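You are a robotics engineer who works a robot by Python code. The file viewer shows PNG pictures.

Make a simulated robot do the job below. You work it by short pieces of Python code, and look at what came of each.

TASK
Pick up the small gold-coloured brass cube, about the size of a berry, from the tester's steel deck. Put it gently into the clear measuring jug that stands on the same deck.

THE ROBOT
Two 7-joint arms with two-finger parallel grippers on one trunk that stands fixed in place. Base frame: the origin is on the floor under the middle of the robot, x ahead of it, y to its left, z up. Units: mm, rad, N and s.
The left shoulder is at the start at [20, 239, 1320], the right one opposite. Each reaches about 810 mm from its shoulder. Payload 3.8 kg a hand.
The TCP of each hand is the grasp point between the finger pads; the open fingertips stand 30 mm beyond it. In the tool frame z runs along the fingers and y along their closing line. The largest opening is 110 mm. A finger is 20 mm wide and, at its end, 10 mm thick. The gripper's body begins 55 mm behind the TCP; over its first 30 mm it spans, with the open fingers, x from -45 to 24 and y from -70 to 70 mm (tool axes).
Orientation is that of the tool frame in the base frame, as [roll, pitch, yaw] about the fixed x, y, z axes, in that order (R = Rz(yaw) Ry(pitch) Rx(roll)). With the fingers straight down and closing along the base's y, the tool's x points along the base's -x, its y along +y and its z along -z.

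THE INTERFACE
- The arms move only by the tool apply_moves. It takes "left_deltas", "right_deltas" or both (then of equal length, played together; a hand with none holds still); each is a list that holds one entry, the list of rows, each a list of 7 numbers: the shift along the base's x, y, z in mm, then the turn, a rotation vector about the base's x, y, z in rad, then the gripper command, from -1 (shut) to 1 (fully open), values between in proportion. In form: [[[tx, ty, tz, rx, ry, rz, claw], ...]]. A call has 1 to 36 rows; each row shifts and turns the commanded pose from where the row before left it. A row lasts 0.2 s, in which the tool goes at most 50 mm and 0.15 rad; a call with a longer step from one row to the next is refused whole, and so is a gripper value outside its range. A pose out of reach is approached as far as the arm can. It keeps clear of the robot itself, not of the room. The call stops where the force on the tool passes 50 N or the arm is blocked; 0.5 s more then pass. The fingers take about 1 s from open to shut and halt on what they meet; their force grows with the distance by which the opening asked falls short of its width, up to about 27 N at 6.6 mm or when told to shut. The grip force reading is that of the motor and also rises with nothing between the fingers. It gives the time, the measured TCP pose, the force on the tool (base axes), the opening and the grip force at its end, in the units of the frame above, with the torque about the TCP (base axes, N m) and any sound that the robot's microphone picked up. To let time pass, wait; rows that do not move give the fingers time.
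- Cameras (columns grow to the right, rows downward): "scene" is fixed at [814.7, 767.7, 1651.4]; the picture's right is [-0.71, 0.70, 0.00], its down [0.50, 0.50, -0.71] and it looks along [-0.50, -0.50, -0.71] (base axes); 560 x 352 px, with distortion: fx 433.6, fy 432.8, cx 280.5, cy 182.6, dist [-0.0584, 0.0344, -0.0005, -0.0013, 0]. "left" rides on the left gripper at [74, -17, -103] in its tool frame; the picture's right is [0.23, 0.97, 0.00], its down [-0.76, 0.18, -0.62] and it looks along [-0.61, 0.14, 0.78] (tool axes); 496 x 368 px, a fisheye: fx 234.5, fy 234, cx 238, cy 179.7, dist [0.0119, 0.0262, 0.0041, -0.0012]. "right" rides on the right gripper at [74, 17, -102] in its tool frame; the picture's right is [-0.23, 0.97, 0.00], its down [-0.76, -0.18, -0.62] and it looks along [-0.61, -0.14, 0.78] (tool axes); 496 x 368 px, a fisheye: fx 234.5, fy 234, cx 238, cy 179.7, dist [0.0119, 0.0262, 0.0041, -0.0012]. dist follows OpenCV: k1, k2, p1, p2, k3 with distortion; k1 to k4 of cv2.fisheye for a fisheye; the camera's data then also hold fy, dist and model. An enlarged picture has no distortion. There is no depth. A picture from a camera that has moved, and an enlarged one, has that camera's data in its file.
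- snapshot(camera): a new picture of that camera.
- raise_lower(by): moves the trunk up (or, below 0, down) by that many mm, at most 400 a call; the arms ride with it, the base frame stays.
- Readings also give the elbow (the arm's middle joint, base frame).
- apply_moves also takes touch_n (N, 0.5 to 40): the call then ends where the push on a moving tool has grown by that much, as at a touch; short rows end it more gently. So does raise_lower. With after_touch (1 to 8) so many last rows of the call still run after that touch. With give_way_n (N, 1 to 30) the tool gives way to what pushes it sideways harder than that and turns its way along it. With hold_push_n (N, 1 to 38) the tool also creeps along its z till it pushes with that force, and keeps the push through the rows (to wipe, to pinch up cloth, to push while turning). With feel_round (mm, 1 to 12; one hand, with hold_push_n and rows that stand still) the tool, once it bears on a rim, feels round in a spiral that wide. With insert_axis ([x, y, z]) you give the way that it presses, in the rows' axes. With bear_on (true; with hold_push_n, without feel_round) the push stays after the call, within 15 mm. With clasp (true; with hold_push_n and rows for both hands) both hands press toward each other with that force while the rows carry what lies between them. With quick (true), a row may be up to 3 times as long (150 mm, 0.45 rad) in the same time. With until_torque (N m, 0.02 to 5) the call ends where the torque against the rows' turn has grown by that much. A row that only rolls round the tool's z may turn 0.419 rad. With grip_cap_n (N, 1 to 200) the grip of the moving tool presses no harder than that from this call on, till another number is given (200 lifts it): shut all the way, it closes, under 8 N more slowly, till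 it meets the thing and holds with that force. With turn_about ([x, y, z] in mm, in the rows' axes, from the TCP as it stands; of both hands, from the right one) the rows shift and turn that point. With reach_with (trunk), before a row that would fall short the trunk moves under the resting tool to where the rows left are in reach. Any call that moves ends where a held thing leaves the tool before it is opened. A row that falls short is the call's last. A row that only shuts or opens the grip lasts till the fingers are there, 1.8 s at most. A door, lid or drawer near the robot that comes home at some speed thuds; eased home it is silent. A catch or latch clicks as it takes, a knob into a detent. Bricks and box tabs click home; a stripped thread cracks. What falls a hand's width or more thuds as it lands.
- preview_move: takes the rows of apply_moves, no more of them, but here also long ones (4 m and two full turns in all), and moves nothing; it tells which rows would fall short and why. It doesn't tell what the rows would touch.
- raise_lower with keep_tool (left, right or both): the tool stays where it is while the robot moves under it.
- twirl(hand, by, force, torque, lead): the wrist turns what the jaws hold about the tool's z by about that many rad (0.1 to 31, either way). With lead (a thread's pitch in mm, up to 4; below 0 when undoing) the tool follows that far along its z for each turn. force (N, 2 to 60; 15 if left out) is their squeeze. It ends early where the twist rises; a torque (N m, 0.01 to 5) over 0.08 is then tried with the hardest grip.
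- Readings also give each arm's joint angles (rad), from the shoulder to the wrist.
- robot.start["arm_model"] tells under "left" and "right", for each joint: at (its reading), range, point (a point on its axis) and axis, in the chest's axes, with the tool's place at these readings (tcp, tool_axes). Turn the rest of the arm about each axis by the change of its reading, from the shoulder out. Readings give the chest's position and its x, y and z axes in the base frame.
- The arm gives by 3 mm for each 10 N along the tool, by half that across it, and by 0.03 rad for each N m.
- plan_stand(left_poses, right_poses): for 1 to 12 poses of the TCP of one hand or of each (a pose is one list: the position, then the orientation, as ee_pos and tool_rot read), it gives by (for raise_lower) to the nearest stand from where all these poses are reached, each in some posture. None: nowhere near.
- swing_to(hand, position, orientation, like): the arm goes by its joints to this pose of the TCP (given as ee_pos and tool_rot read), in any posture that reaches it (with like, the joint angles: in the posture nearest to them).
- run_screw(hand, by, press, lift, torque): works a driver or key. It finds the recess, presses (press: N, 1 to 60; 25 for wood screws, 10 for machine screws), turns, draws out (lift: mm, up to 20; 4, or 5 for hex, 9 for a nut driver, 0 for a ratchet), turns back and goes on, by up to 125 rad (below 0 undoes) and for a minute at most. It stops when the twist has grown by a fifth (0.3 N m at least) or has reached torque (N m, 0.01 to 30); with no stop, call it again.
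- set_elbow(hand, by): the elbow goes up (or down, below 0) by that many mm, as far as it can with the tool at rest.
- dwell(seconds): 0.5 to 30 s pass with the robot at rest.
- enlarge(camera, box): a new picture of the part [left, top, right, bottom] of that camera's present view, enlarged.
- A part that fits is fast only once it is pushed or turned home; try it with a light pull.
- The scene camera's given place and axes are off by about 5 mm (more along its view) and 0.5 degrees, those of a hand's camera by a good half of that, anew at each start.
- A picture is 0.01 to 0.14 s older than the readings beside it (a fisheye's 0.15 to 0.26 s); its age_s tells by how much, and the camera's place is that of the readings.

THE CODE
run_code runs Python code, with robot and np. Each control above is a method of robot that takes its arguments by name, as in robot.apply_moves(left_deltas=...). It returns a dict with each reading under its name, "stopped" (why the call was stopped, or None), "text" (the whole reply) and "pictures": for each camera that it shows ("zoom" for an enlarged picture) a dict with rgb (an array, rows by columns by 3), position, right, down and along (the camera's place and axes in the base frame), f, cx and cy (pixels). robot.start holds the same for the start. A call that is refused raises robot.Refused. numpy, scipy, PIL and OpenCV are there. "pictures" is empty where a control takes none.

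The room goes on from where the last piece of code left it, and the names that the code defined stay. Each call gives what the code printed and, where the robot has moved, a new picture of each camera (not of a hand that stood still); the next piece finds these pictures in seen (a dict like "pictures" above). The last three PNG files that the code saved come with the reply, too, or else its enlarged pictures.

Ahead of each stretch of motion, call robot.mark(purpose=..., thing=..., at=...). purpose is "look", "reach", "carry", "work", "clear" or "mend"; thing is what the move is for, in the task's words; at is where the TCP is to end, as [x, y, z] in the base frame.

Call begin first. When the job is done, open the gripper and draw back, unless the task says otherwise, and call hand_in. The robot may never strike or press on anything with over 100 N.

Request:
begin()

```text
The code runs in /workdir/runs/start0.
clock: 0.0
left_ee_pos: [340.8, 398.9, 1255.7]
left_tool_rot: [-3.141, 0.002, -3.14]
left_contact_force: [-0.1, -0.6, -0.1]
left_wrist_torque: [0.01, -0.01, 0.04]
left_grip_width: 109.8
left_gripper_force: 0.1
left_joint angles: [-0.183, 1.986, 0.335, 2.023, 1.993, -1.508, 0.548]
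left_elbow: [74.4, 529.9, 1452.3]
right_ee_pos: [420.6, 43.1, 1229.1]
right_tool_rot: [-3.141, 0.0, -3.141]
right_contact_force: [-0.3, 0.2, -0.6]
right_wrist_torque: [0.0, 0.02, -0.02]
right_grip_width: 110.0
right_gripper_force: 0.0
right_joint angles: [1.506, 0.042, -1.175, 1.477, 1.463, -1.955, 1.4]
right_elbow: [345.3, -222.0, 1310.5]
trunk travel left (down, up): [-417.0, 153.0]
chest position: [-0.5, 0.9, 1320.1]
chest axes: [[1.0, 0.0, 0.0], [0.0, 1.0, 0.0], [0.0, 0.0, 1.0]]
at 0 s; pictures: scene, right, left
```

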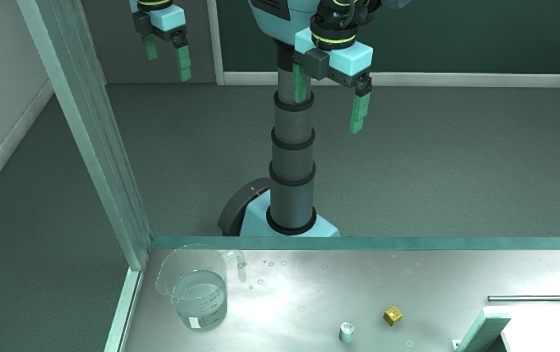

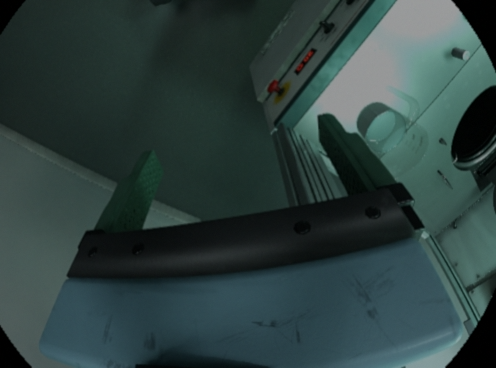

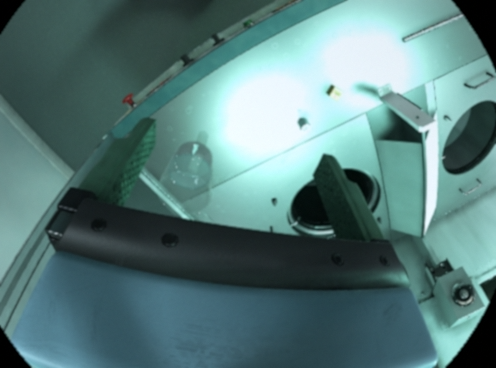

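```python
import numpy as np, cv2
from PIL import Image
print(robot.start.keys())
for k,v in robot.start['pictures'].items():
    print(k,{a:b for a,b in v.items() if a!='rgb'})
print(robot.start['arm_model'])
for k,v in robot.start['pictures'].items():
    Image.fromarray(v['rgb']).resize((v['rgb'].shape[1]*3,v['rgb'].shape[0]*3),Image.BICUBIC).save(k+'0.png')
```

```text
dict_keys(['stopped', 'text', 'clock', 'left_ee_pos', 'left_tool_rot', 'left_contact_force', 'left_wrist_torque', 'left_grip_width', 'left_gripper_force', 'left_joint angles', 'left_elbow', 'right_ee_pos', 'right_tool_rot', 'right_contact_force', 'right_wrist_torque', 'right_grip_width', 'right_gripper_force', 'right_joint angles', 'right_elbow', 'trunk travel left (down, up)', 'chest position', 'chest axes', 'pictures', 'arm_model'])
scene {'position': array([ 814.7,  767.7, 1651.4]), 'right': array([-0.7121,  0.7021,  0.    ]), 'down': array([ 0.4977,  0.5048, -0.7053]), 'along': array([-0.4952, -0.5022, -0.7089]), 'f': 433.6, 'cx': 280.5, 'cy': 182.6, 'fy': 432.8, 'dist': array([-0.0584,  0.0344, -0.0005, -0.0013,  0.    ]), 'model': 'radial', 'age_s': 0.093}
right {'position': array([ 346.2,   61.3, 1332.8]), 'right': array([2.260e-01, 9.741e-01, 1.000e-04]), 'down': array([ 0.7615, -0.1767,  0.6236]), 'along': array([ 0.6075, -0.1408, -0.7817]), 'f': 234.5, 'cx': 238.0, 'cy': 179.7, 'fy': 234.0, 'dist': array([ 0.0119,  0.0262,  0.0041, -0.0012]), 'model': 'fisheye', 'age_s': 0.177}
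left {'position': array([ 267.9,  380.9, 1358.1]), 'right': array([-2.290e-01,  9.734e-01, -3.000e-04]), 'down': array([0.7601, 0.179 , 0.6247]), 'along': array([ 0.6081,  0.1427, -0.7809]), 'f': 234.5, 'cx': 238.0, 'cy': 179.7, 'fy': 234.0, 'dist': array([ 0.0119,  0.0262,  0.0041, -0.0012]), 'model': 'fisheye', 'age_s': 0.185}
{'left': {'at': [-0.18274, 1.98618, 0.33458, 2.02214, 1.99369, -1.50796, 0.54856], 'range': [[-1.15192, 2.96706], [-0.40143, 2.56563], [-2.56563, 2.56563], [0.03491, 2.51327], [-2.86234, 2.86234], [-2.00713, 2.00713], [-3.00197, 3.00197]], 'point': [[20.0, 169.8, 0.0], [20.0, 238.8, 0.0], [27.1, 327.3, 38.4], [72.7, 529.9, 131.6], [168.6, 503.2, 137.9], [341.2, 398.3, 125.4], [341.3, 398.3, 70.4]], 'axis': [[0.0, -1.0, 0.0], [0.9834, 0.0, -0.1817], [-0.0733, -0.915, -0.3968], [0.1658, 0.3812, -0.9095], [-0.8529, 0.5183, 0.0617], [-0.5194, -0.8545, -0.0015], [-0.0016, -0.0008, 1.0]], 'slides': [False, False, False, False, False, False, False], 'tcp': [341.5, 398.4, -64.6], 'tool_axes': [[-1.0, -0.0024, -0.0016], [-0.0024, 1.0, 0.0007], [0.0016, 0.0008, -1.0]]}, 'right': {'at': [1.50692, 0.04136, -1.17548, 1.47602, 1.46346, -1.95425, 1.40028], 'range': [[-1.15192, 2.96706], [-0.40143, 2.56563], [-2.56563, 2.56563], [0.03491, 2.51327], [-2.86234, 2.86234], [-2.00713, 2.00713], [-3.00197, 3.00197]], 'point': [[20.0, -169.8, 0.0], [20.0, -238.8, 0.0], [116.4, -242.8, -6.2], [343.3, -224.9, -9.3], [387.4, -141.6, 23.4], [419.2, 43.3, 99.1], [419.1, 43.3, 44.1]], 'axis': [[0.0, -1.0, 0.0], [-0.0639, 0.0, -0.998], [0.9971, -0.0414, -0.0638], [0.043, -0.3848, 0.922], [0.1567, 0.914, 0.3742], [0.9856, -0.1689, -0.0002], [-0.0002, 0.0, -1.0]], 'slides': [False, False, False, False, False, False, False], 'tcp': [419.1, 43.3, -90.9], 'tool_axes': [[-1.0, -0.0007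, 0.0002], [-0.0007, 1.0, 0.0], [-0.0002, 0.0, -1.0]]}}
at 0 s; pictures: scene0.png, right0.png, left0.png
```

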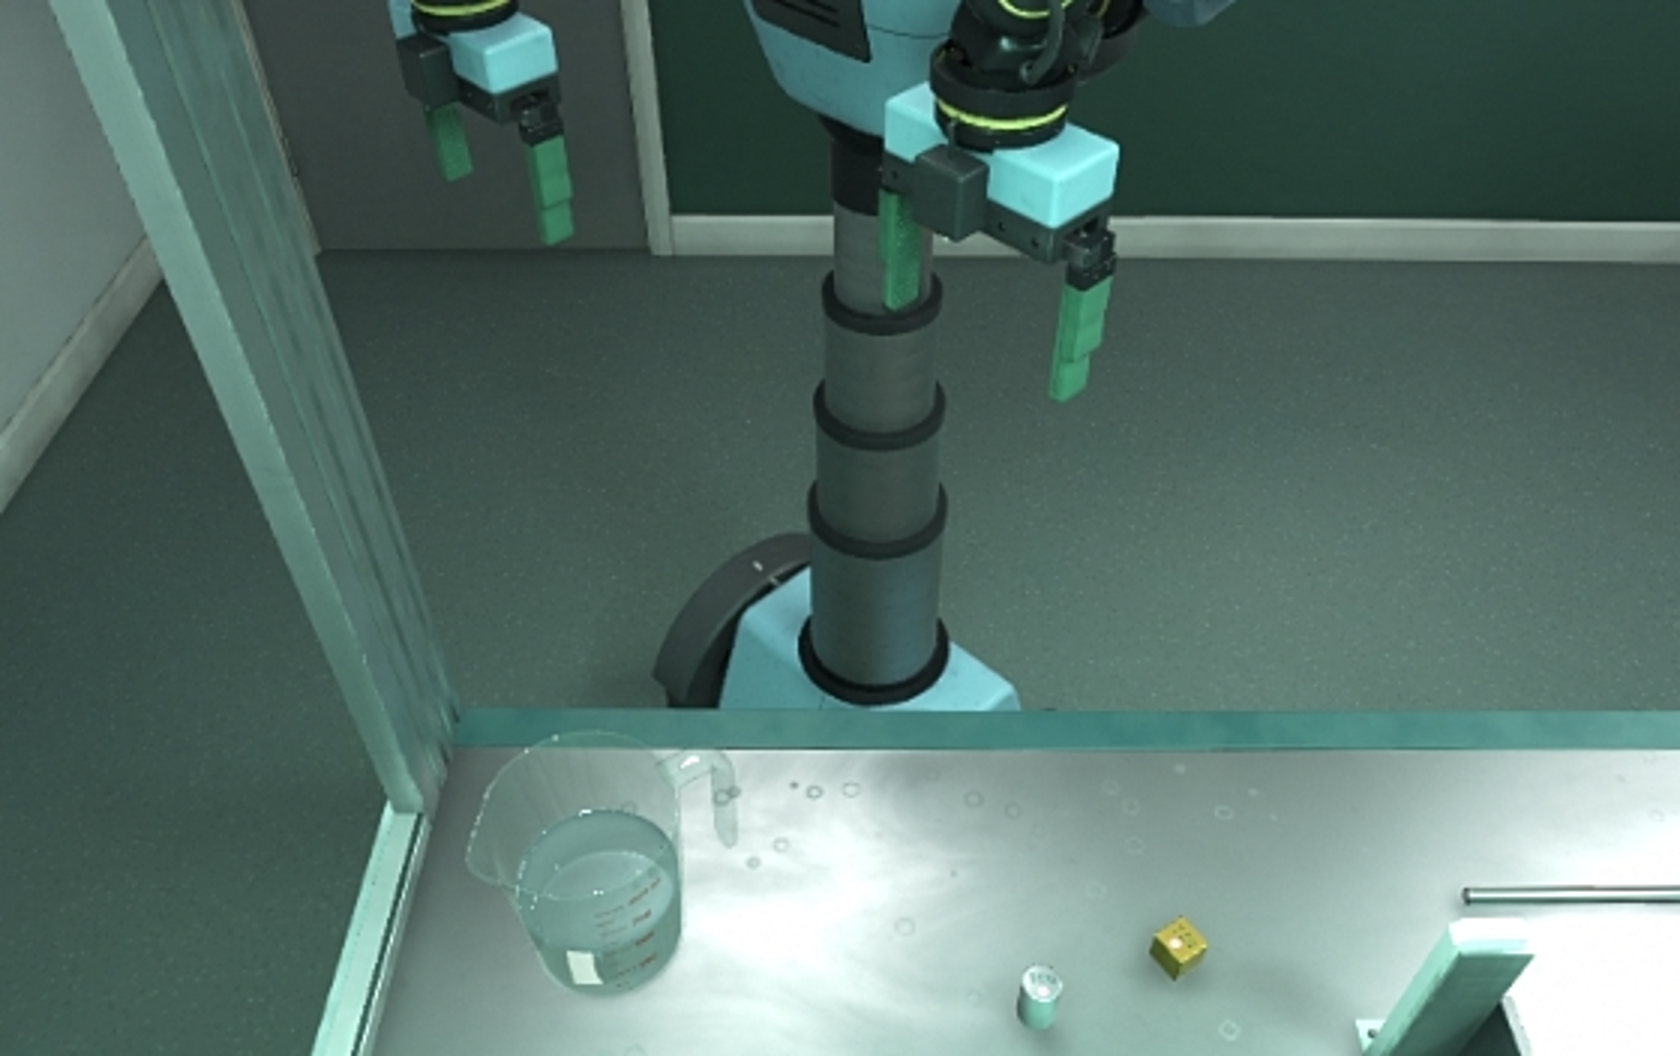

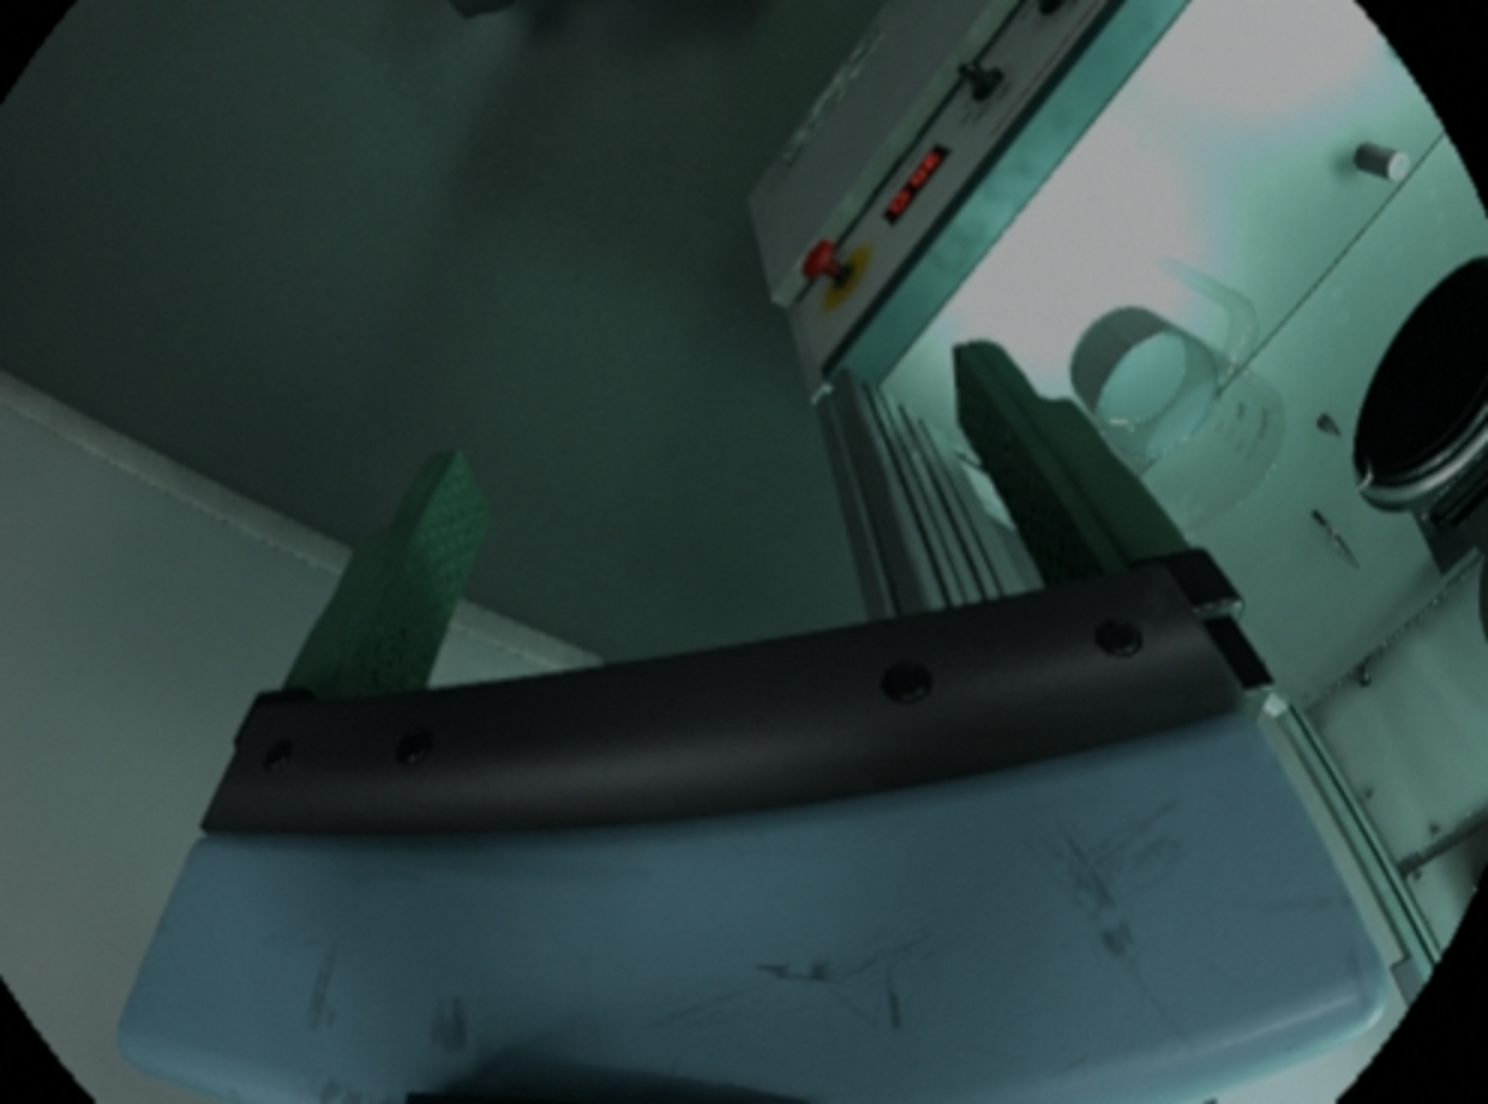

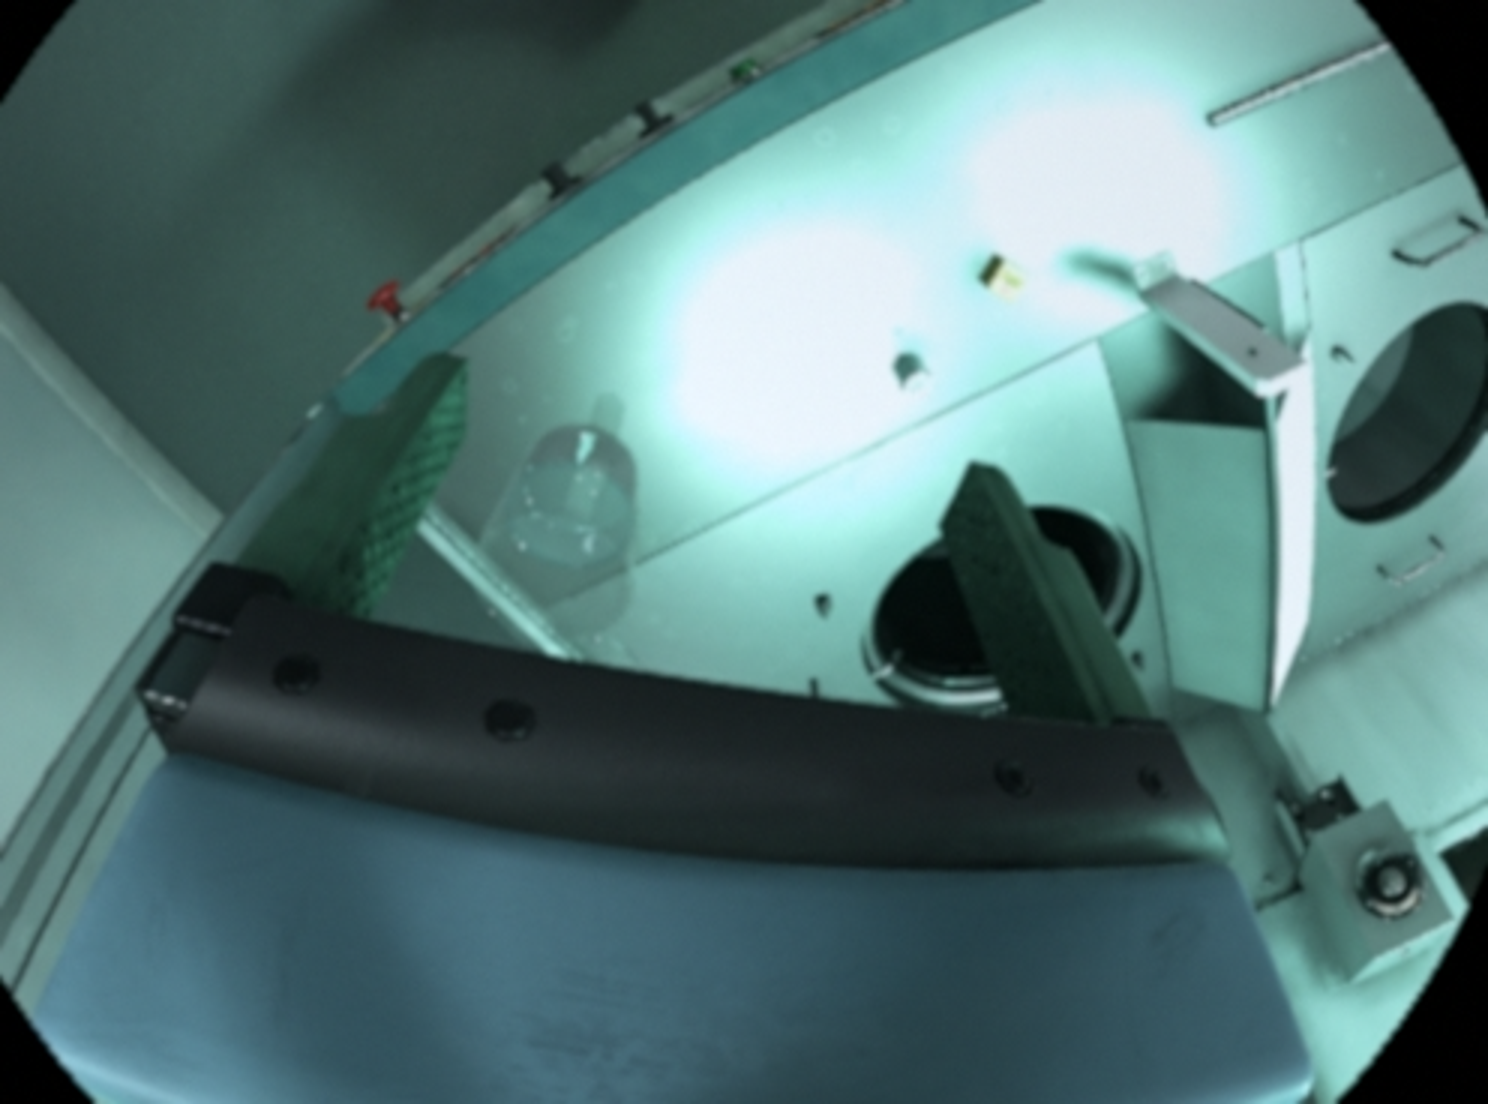

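```python
Z={}
def enl(cam,box,name):
    r=robot.enlarge(camera=cam,box=box)
    p=r['pictures']['zoom']; Z[name]=p
    print(name,p['rgb'].shape,{a:b for a,b in p.items() if a!='rgb'})
    Image.fromarray(p['rgb']).save(name+'.png')
    return p
enl('scene',[363,292,423,340],'s_cube')
enl('scene',[140,230,270,345],'s_jug')
enl('left',[303,66,363,116],'l_cube')
```

```text
s_cube (350, 560, 3) {'position': array([ 814.7,  767.7, 1651.4]), 'right': array([-0.7121,  0.7021,  0.    ]), 'down': array([ 0.4977,  0.5048, -0.7053]), 'along': array([-0.4952, -0.5022, -0.7089]), 'f': 3057.7, 'cx': -523.1, 'cy': -777.8, 'age_s': 0.093}
s_jug (350, 560, 3) {'position': array([ 814.7,  767.7, 1651.4]), 'right': array([-0.7121,  0.7021,  0.    ]), 'down': array([ 0.4977,  0.5048, -0.7053]), 'along': array([-0.4952, -0.5022, -0.7089]), 'f': 1293.9, 'cx': 507.6, 'cy': -141.9, 'age_s': 0.093}
l_cube (496, 496, 3) {'position': array([ 267.9,  380.9, 1358.1]), 'right': array([-2.290e-01,  9.734e-01, -3.000e-04]), 'down': array([0.7601, 0.179 , 0.6247]), 'along': array([ 0.6081,  0.1427, -0.7809]), 'f': 1433.1, 'cx': -417.9, 'cy': 869.3, 'age_s': 0.185}
at 0 s; pictures: s_cube.png, s_jug.png, l_cube.png
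```

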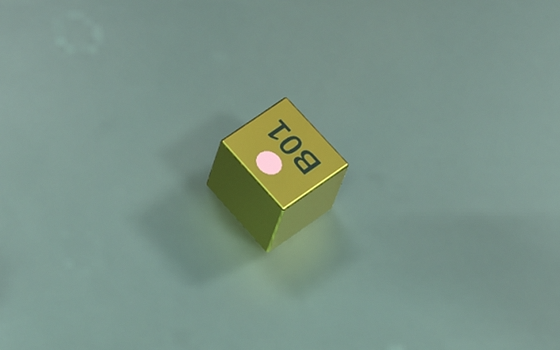

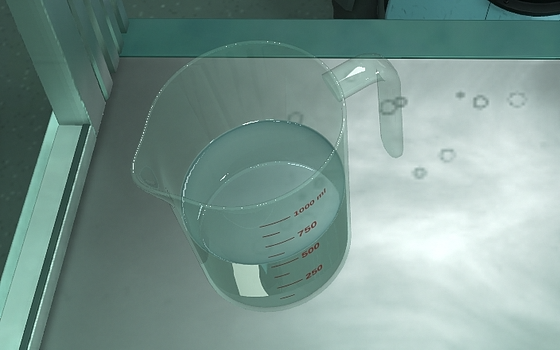

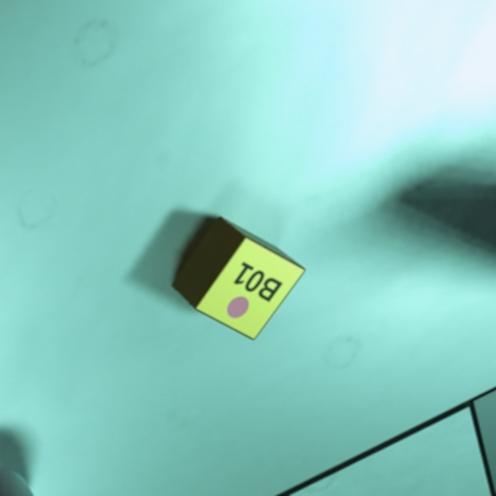

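```python
def ray(p,u,v):
    if 'model' in p:
        K=np.array([[p['f'],0,p['cx']],[0,p['fy'],p['cy']],[0,0,1.]])
        pts=np.array([[[u,v]]],float)
        if p['model']=='fisheye': x,y=cv2.fisheye.undistortPoints(pts,K,np.array(p['dist'],float))[0,0]
        else: x,y=cv2.undistortPoints(pts,K,np.array(p['dist'],float))[0,0]
    else:
        x=(u-p['cx'])/p['f']; y=(v-p['cy'])/p['f']
    d=np.array(p['along'])+x*np.array(p['right'])+y*np.array(p['down'])
    return np.array(p['position'],float),d/np.linalg.norm(d)
def proj(p,X):
    X=np.atleast_2d(X).astype(float)-p['position']
    c=np.stack([X@p['right'],X@p['down'],X@p['along']],1)
    if 'model' in p:
        K=np.array([[p['f'],0,p['cx']],[0,p['fy'],p['cy']],[0,0,1.]])
        if p['model']=='fisheye': return cv2.fisheye.projectPoints(c[None],np.zeros(3),np.zeros(3),K,np.array(p['dist'],float))[0][0]
        return cv2.projectPoints(c,np.zeros(3),np.zeros(3),K,np.array(p['dist'],float))[0][:,0]
    return np.stack([p['f']*c[:,0]/c[:,2]+p['cx'],p['f']*c[:,1]/c[:,2]+p['cy']],1)
def tri(*rays):
    A=np.zeros((3,3));b=np.zeros(3)
    for o,d in rays:
        M=np.eye(3)-np.outer(d,d);A+=M;b+=M@o
    X=np.linalg.solve(A,b)
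    return X,[round(float(np.linalg.norm(np.cross(X-o,d))),1) for o,d in rays]
def onz(p,u,v,z):
    o,d=ray(p,u,v); return o+d*(z-o[2])/d[2]
np.set_printoptions(precision=1,suppress=True)
S=[(286,97),(349,166),(284,209),(222,141),(207,183)]
L=[(245,237),(305,269),(255,339),(196,308),(172,286)]
for s,l in zip(S,L):
    print(tri(ray(Z['s_cube'],*s),ray(Z['l_cube'],*l)))
enl('left',[140,120,240,225],'l_jug')
enl('right',[340,75,450,190],'r_jug')
enl('scene',[320,260,560,352],'s_r')
```

```text
(array([346.4, 619.9, 864.9]), [1.1, 1.1])
(array([351.1, 644.4, 864.4]), [1.2, 1.2])
(array([375.3, 639.4, 865.7]), [1.2, 1.2])
(array([370.6, 615.3, 865.2]), [1.1, 1.1])
(array([370.7, 615.2, 840.8]), [1.0, 1.0])
l_jug (496, 496, 3) {'position': array([ 267.9,  380.9, 1358.1]), 'right': array([-0.2,  1. , -0. ]), 'down': array([0.8, 0.2, 0.6]), 'along': array([ 0.6,  0.1, -0.8]), 'f': 1025.7, 'cx': 475.7, 'cy': 282.9, 'age_s': 0.185}
r_jug (496, 496, 3) {'position': array([ 346.2,   61.3, 1332.8]), 'right': array([0.2, 1. , 0. ]), 'down': array([ 0.8, -0.2,  0.6]), 'along': array([ 0.6, -0.1, -0.8]), 'f': 582.6, 'cx': -270.2, 'cy': 420.2, 'age_s': 0.177}
s_r (350, 560, 3) {'position': array([ 814.7,  767.7, 1651.4]), 'right': array([-0.7,  0.7,  0. ]), 'down': array([ 0.5,  0.5, -0.7]), 'along': array([-0.5, -0.5, -0.7]), 'f': 981.8, 'cx': -89.8, 'cy': -75.7, 'age_s': 0.093}
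at 0 s; pictures: l_jug.png, r_jug.png, s_r.png
```

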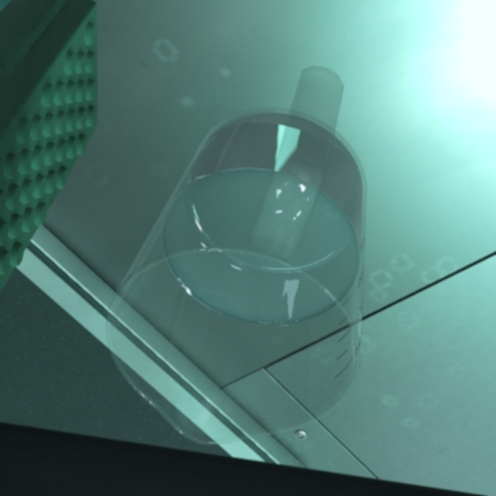

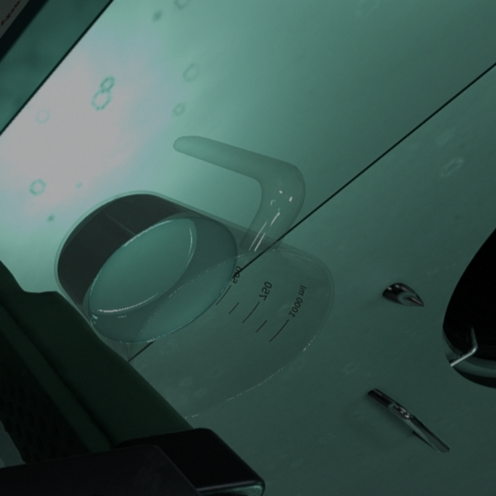

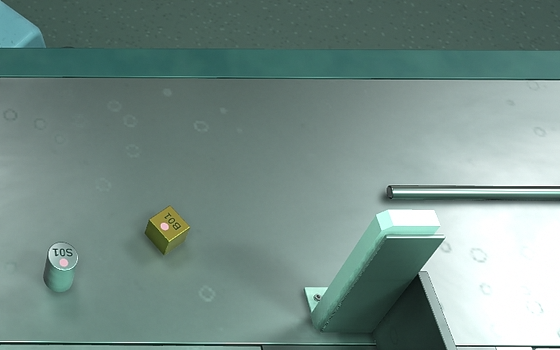

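```python
np.set_printoptions(precision=3,suppress=True)
def big(name,s=3,gain=None,out=None):
    im=Z[name]['rgb']
    im=cv2.resize(im,None,fx=s,fy=s,interpolation=cv2.INTER_CUBIC)
    if gain:
        lab=cv2.cvtColor(im,cv2.COLOR_RGB2LAB); lab[...,0]=cv2.createCLAHE(gain,(6,6)).apply(lab[...,0]); im=cv2.cvtColor(lab,cv2.COLOR_LAB2RGB)
    Image.fromarray(im).save((out or name+'_b')+'.png'); return im
big('s_jug',3,3);big('l_jug',2.5,4);big('r_jug',2.5,4)
```

```text
at 0 s; pictures: s_jug_b.png, l_jug_b.png, r_jug_b.png
```

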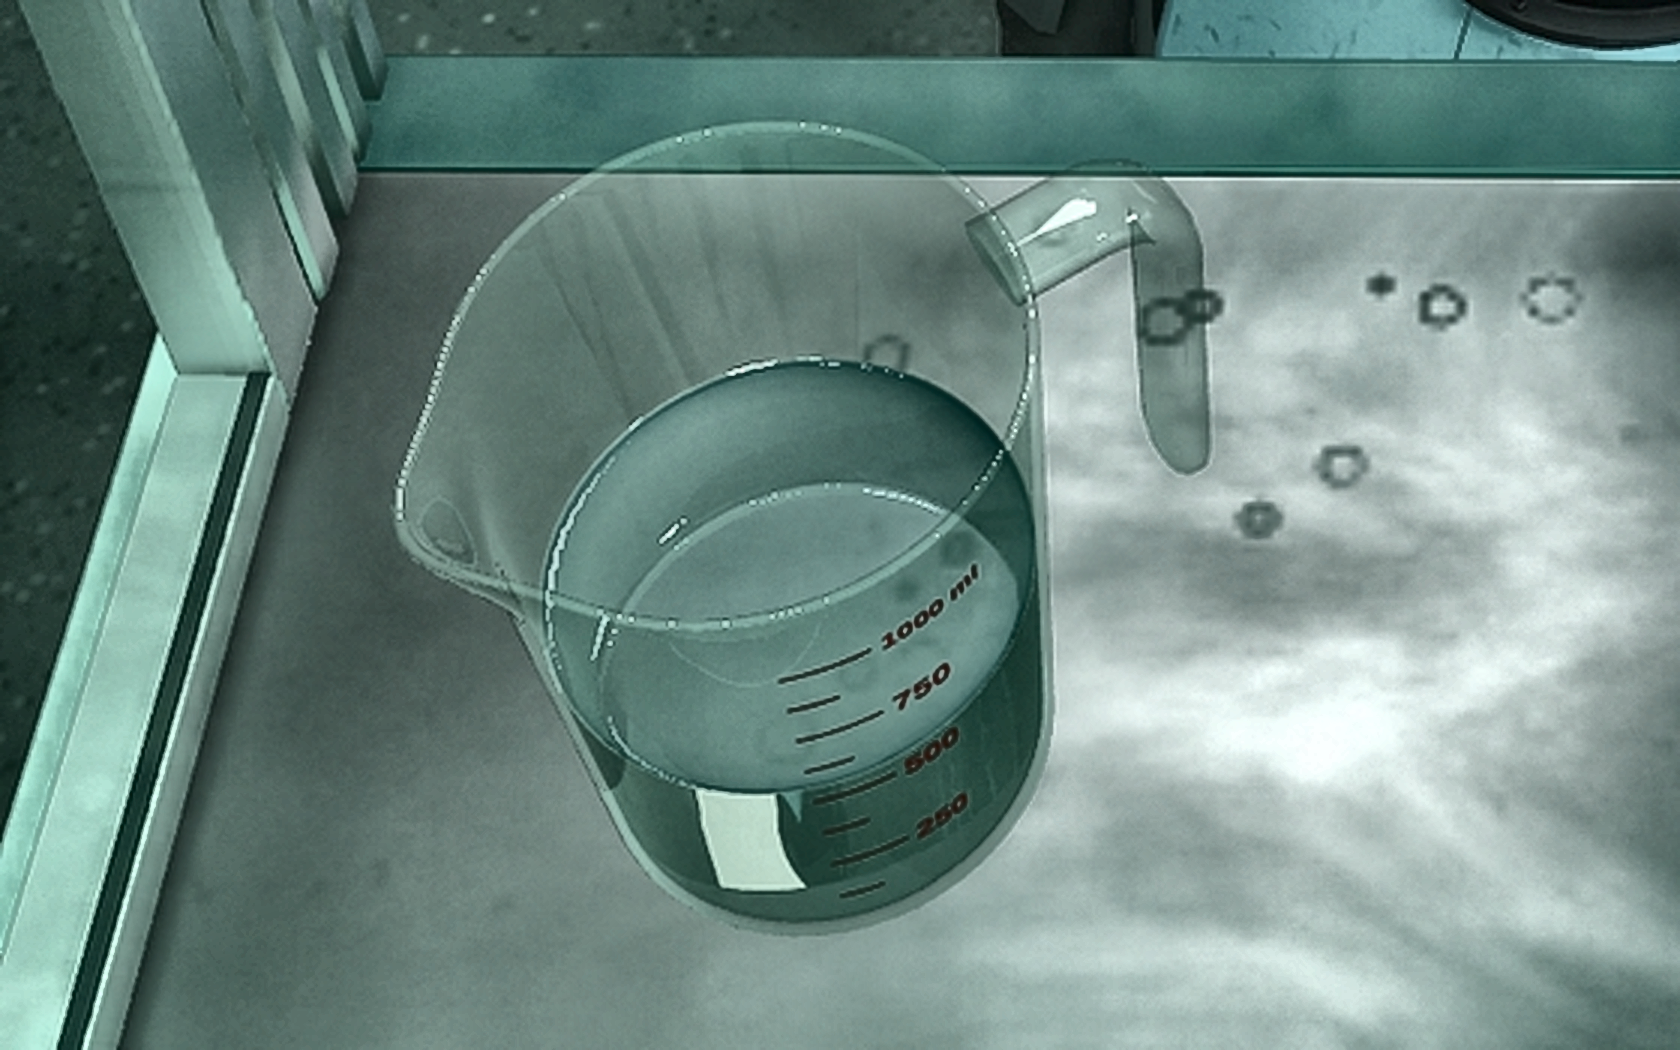

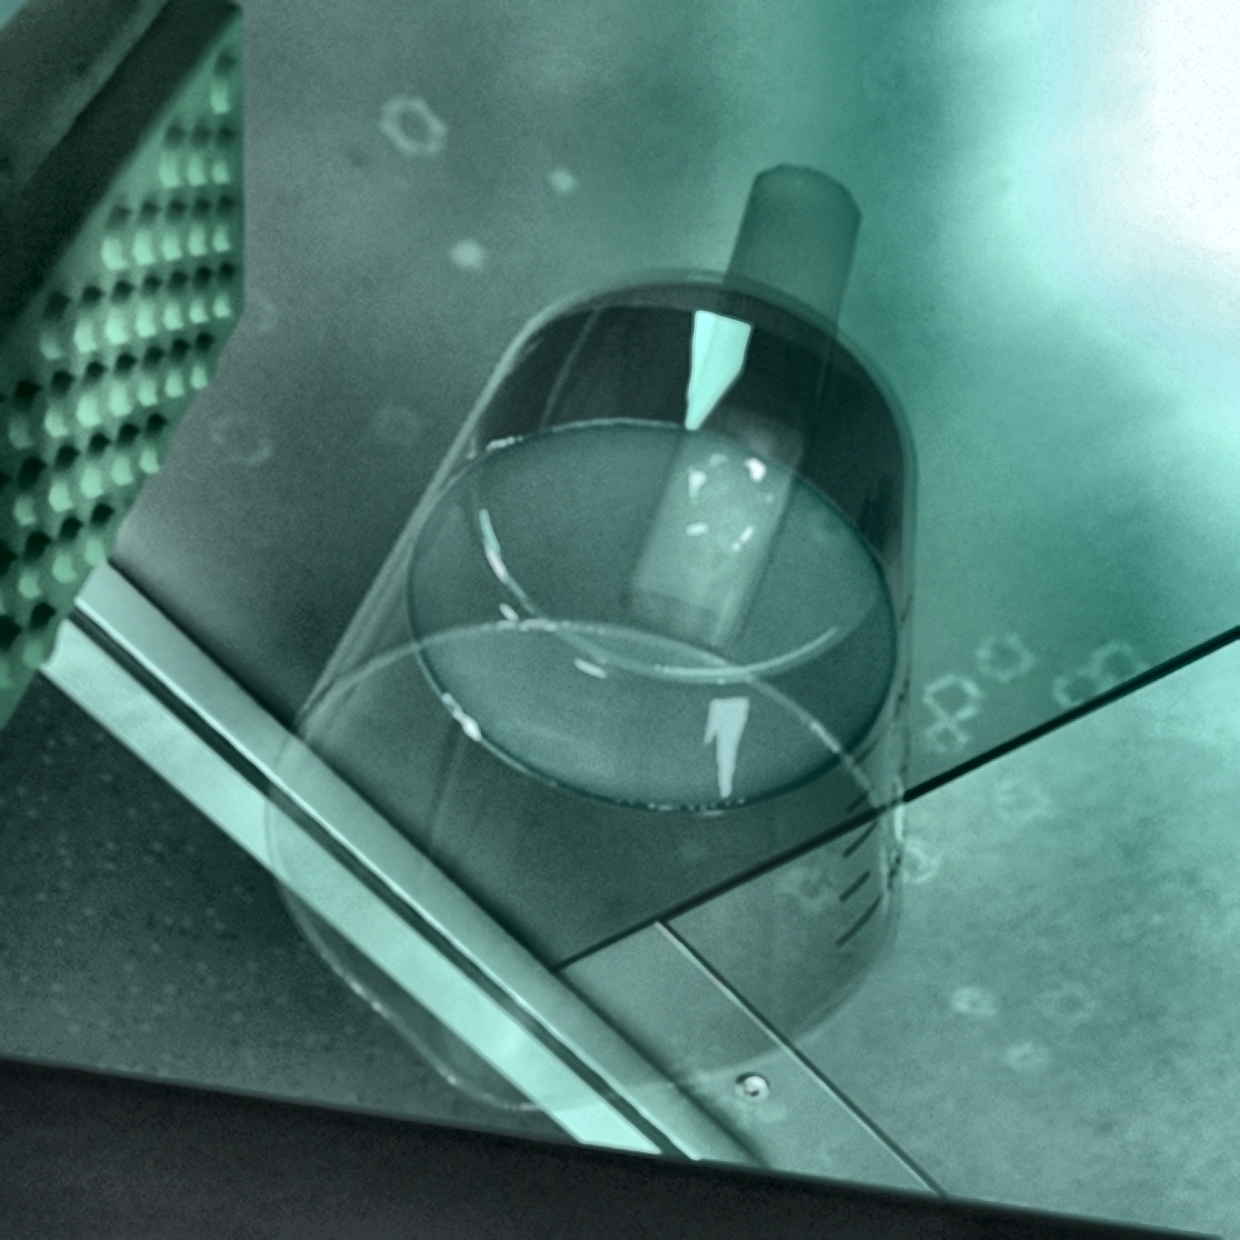

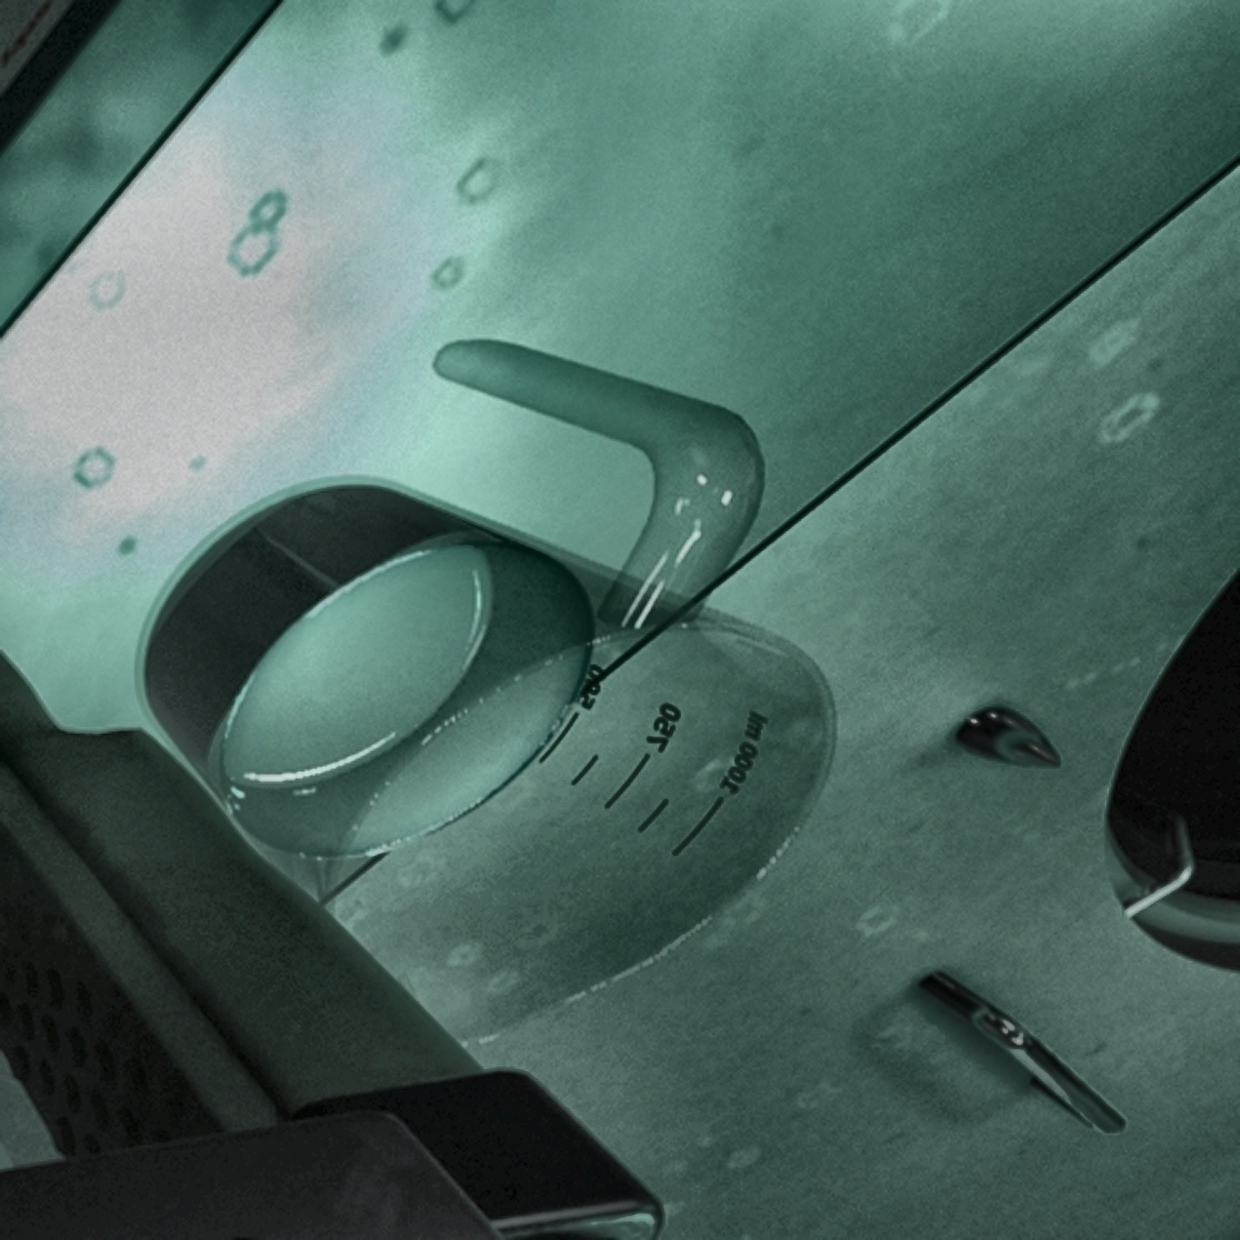

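```python
from scipy.optimize import least_squares
def un(pts,s): return [((u+.5)/s-.5,(v+.5)/s-.5) for u,v in pts]
def fitc(obs,x0,zfix=None):
    def res(x):
        r=[]
        z=x[2] if zfix is None else zfix
        for n,pts in obs.items():
            for u,v in pts:
                P=onz(Z[n],u,v,z); r.append(np.hypot(*(P[:2]-x[:2]))-x[3])
        return r
    s=least_squares(res,x0); return s.x,np.round(s.fun,1)
rim={'s_jug':un([(570,190),(680,138),(780,125),(880,142),(970,192),(1030,300),(1018,420),(940,533),(830,600),(730,625)],3),
 'l_jug':un([(330,690),(420,643),(540,625),(680,648),(810,720),(895,900),(860,1000),(800,1050),(268,820)],2.5),
 'r_jug':un([(440,730),(520,675),(690,625),(780,645),(832,720),(800,830),(762,875),(680,940),(380,795)],2.5)}
print('rim',*fitc(rim,[580,380,980,60]))
wat={'s_jug':un([(548,600),(600,455),(730,372),(810,360),(900,377),(1000,445),(1035,540),(990,680),(880,760),(760,792),(650,775),(575,700)],3),
 'l_jug':un([(410,590),(440,490),(500,443),(620,420),(850,530),(897,650),(850,755),(700,810),(560,785),(460,715)],2.5),
 'r_jug':un([(220,760),(270,650),(370,570),(470,541),(560,570),(592,640),(540,745),(440,825),(320,857),(250,835)],2.5)}
print('water',*fitc(wat,[580,380,900,55]))
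base={'s_jug':un([(680,895),(740,928),(810,936),(900,915),(980,865),(1035,785)],3),
 'l_jug':un([(540,315),(610,277),(690,268),(850,330),(900,395)],2.5),
 'r_jug':un([(137,670),(165,590),(230,525),(300,485),(360,476)],2.5)}
print('base',*fitc(base,[580,380,845,52]))
print('spout',tri(ray(Z['s_jug'],*un([(402,535)],3)[0]),ray(Z['l_jug'],*un([(500,1105)],2.5)[0])))
sc=robot.start['pictures']['scene'];lf=robot.start['pictures']['left'];rt=robot.start['pictures']['right']
print('cyl',tri(ray(Z['s_r'],62,256),ray(rt,1398/3,165/3)))
print('deck edge',onz(sc,153,249,840),onz(sc,550,249,840),onz(sc,153,236,840),onz(sc,550,237,840))
for q in [(178,373),(270,373),(362,170),(388,58),(290,410)]:
    print('post',q,onz(Z['s_jug'],q[0]/3,q[1]/3,840),onz(Z['s_jug'],q[0]/3,q[1]/3,870))
enl('left',[360,60,470,250],'l_br')
enl('scene',[0,0,280,352],'s_l')
enl('left',[0,100,200,368],'l_l')
```

```text
rim [620.797 344.817 987.764  59.915] [-1.8 -1.1 -0.8 -0.5  0.4  0.4  0.1 -0.  -0.6 -1.   0.6 -0.8 -1.7 -2.1
 -2.  -1.4  1.2  2.5  2.1  1.3  2.1  2.3  1.3  0.9  0.7 -0.2 -2.  -0.1]
water [620.115 344.168 908.948  52.734] [-2.3 -0.5 -0.5 -0.9 -1.6 -0.2  0.7  1.2 -0.6 -0.2  0.6 -1.7  0.4  0.6
  0.  -1.7 -2.8 -0.4  2.   2.4  2.7  2.2 -0.2  0.8  2.1  2.1  0.4  0.8
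 -1.8 -2.1 -1.  -0.4]
base [619.918 345.113 841.494  50.463] [-0.8  0.2  0.3  0.2  0.5  0.1 -0.2 -0.8 -1.4 -1.1 -0.9  0.4  0.4 -0.1
  1.6  1.6]
spout (array([690.4  , 332.46 , 990.384]), [0.9, 0.9])
cyl (array([455.631, 586.405, 878.252]), [2.3, 2.3])
deck edge [608.353 140.815 840.   ] [-46.083 790.367 840.   ] [587.384 108.538 840.   ] [-81.79  776.278 840.   ]
post (178, 373) [675.902 158.148 840.   ] [681.034 180.685 870.   ]
post (270, 373) [659.867 173.958 840.   ] [665.592 195.91  870.   ]
post (362, 170) [610.274 137.466 840.   ] [617.832 160.768 870.   ]
post (388, 58) [585.572 111.327 840.   ] [594.044 135.595 870.   ]
post (290, 410) [662.09  186.541 840.   ] [667.732 208.028 870.   ]
l_br (496, 496, 3) {'position': array([ 267.9,  380.9, 1358.1]), 'right': array([-0.229,  0.973, -0.   ]), 'down': array([0.76 , 0.179, 0.625]), 'along': array([ 0.608,  0.143, -0.781]), 'f': 391.6, 'cx': -174.8, 'cy': 321.0, 'age_s': 0.185}
s_l (350, 560, 3) {'position': array([ 814.7,  767.7, 1651.4]), 'right': array([-0.712,  0.702,  0.   ]), 'down': array([ 0.498,  0.505, -0.705]), 'along': array([-0.495, -0.502, -0.709]), 'f': 421.3, 'cx': 292.1, 'cy': 181.3, 'age_s': 0.093}
l_l (496, 496, 3) {'position': array([ 267.9,  380.9, 1358.1]), 'right': array([-0.229,  0.973, -0.   ]), 'down': array([0.76 , 0.179, 0.625]), 'along': array([ 0.608,  0.143, -0.781]), 'f': 185.9, 'cx': 398.5, 'cy': 97.1, 'age_s': 0.185}
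at 0 s; pictures: l_br.png, s_l.png, l_l.png
```

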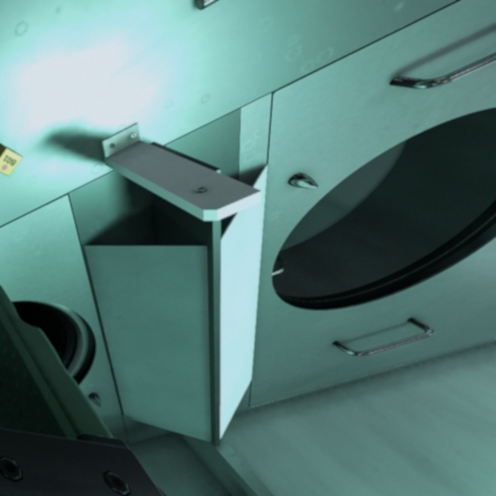

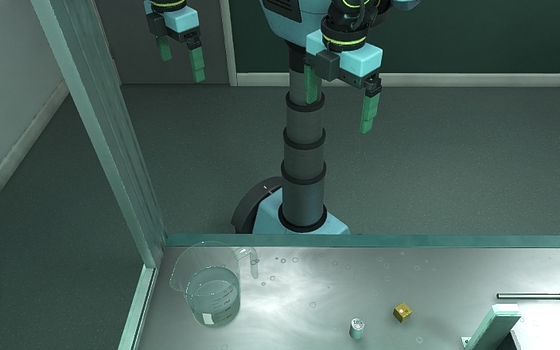

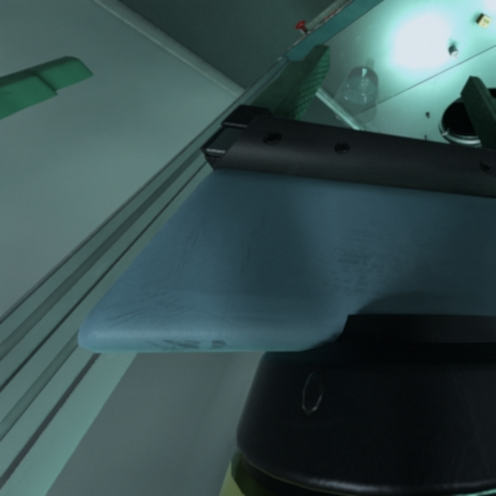

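```python
print('bracket foot',tri(ray(Z['s_r'],305,288),ray(Z['l_br'],102,141)))
print('bracket top',tri(ray(Z['s_r'],387,210),ray(Z['l_br'],216,210)),tri(ray(Z['s_r'],434,210),ray(Z['l_br'],261,191)))
from scipy.spatial.transform import Rotation as Rot
def Rtool(yaw,tilt=0):
    R0=np.array([[-1,0,0],[0,1,0],[0,0,-1.]])
    return Rot.from_euler('z',yaw).as_matrix()@Rot.from_euler('y',-tilt).as_matrix()@R0
def rpy(R): return list(Rot.from_matrix(R).as_euler('xyz'))
for tilt in [0,0.08,0.15]:
    P=[[361,630,883]+rpy(Rtool(-0.196)),[620.4,344.6,1060]+rpy(Rtool(0,tilt)),[620.4,344.6,938]+rpy(Rtool(0,tilt))]
    print(tilt,robot.plan_stand(left_poses=P)['text'])
enl('scene',[280,10,390,140],'s_gl')
enl('scene',[115,0,215,90],'s_gr')
big('s_gl',3);big('s_gr',3)
```

```text
bracket foot (array([315.486, 741.102, 842.298]), [1.3, 1.3])
bracket top (array([ 327.901,  758.924, 1015.24 ]), [2.2, 2.2]) (array([ 304.268,  782.324, 1015.638]), [2.3, 2.3])
0 by: None
0.08 by: None
0.15 by: -100.0
s_gl (350, 560, 3) {'position': array([ 814.7,  767.7, 1651.4]), 'right': array([-0.712,  0.702,  0.   ]), 'down': array([ 0.498,  0.505, -0.705]), 'along': array([-0.495, -0.502, -0.709]), 'f': 1147.7, 'cx': 133.7, 'cy': 462.9, 'age_s': 0.093}
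s_gr (350, 560, 3) {'position': array([ 814.7,  767.7, 1651.4]), 'right': array([-0.712,  0.702,  0.   ]), 'down': array([ 0.498,  0.505, -0.705]), 'along': array([-0.495, -0.502, -0.709]), 'f': 1640.4, 'cx': 721.4, 'cy': 701.8, 'age_s': 0.093}
at 0 s; pictures: scene, s_gr.png, s_gl_b.png, s_gr_b.png
```

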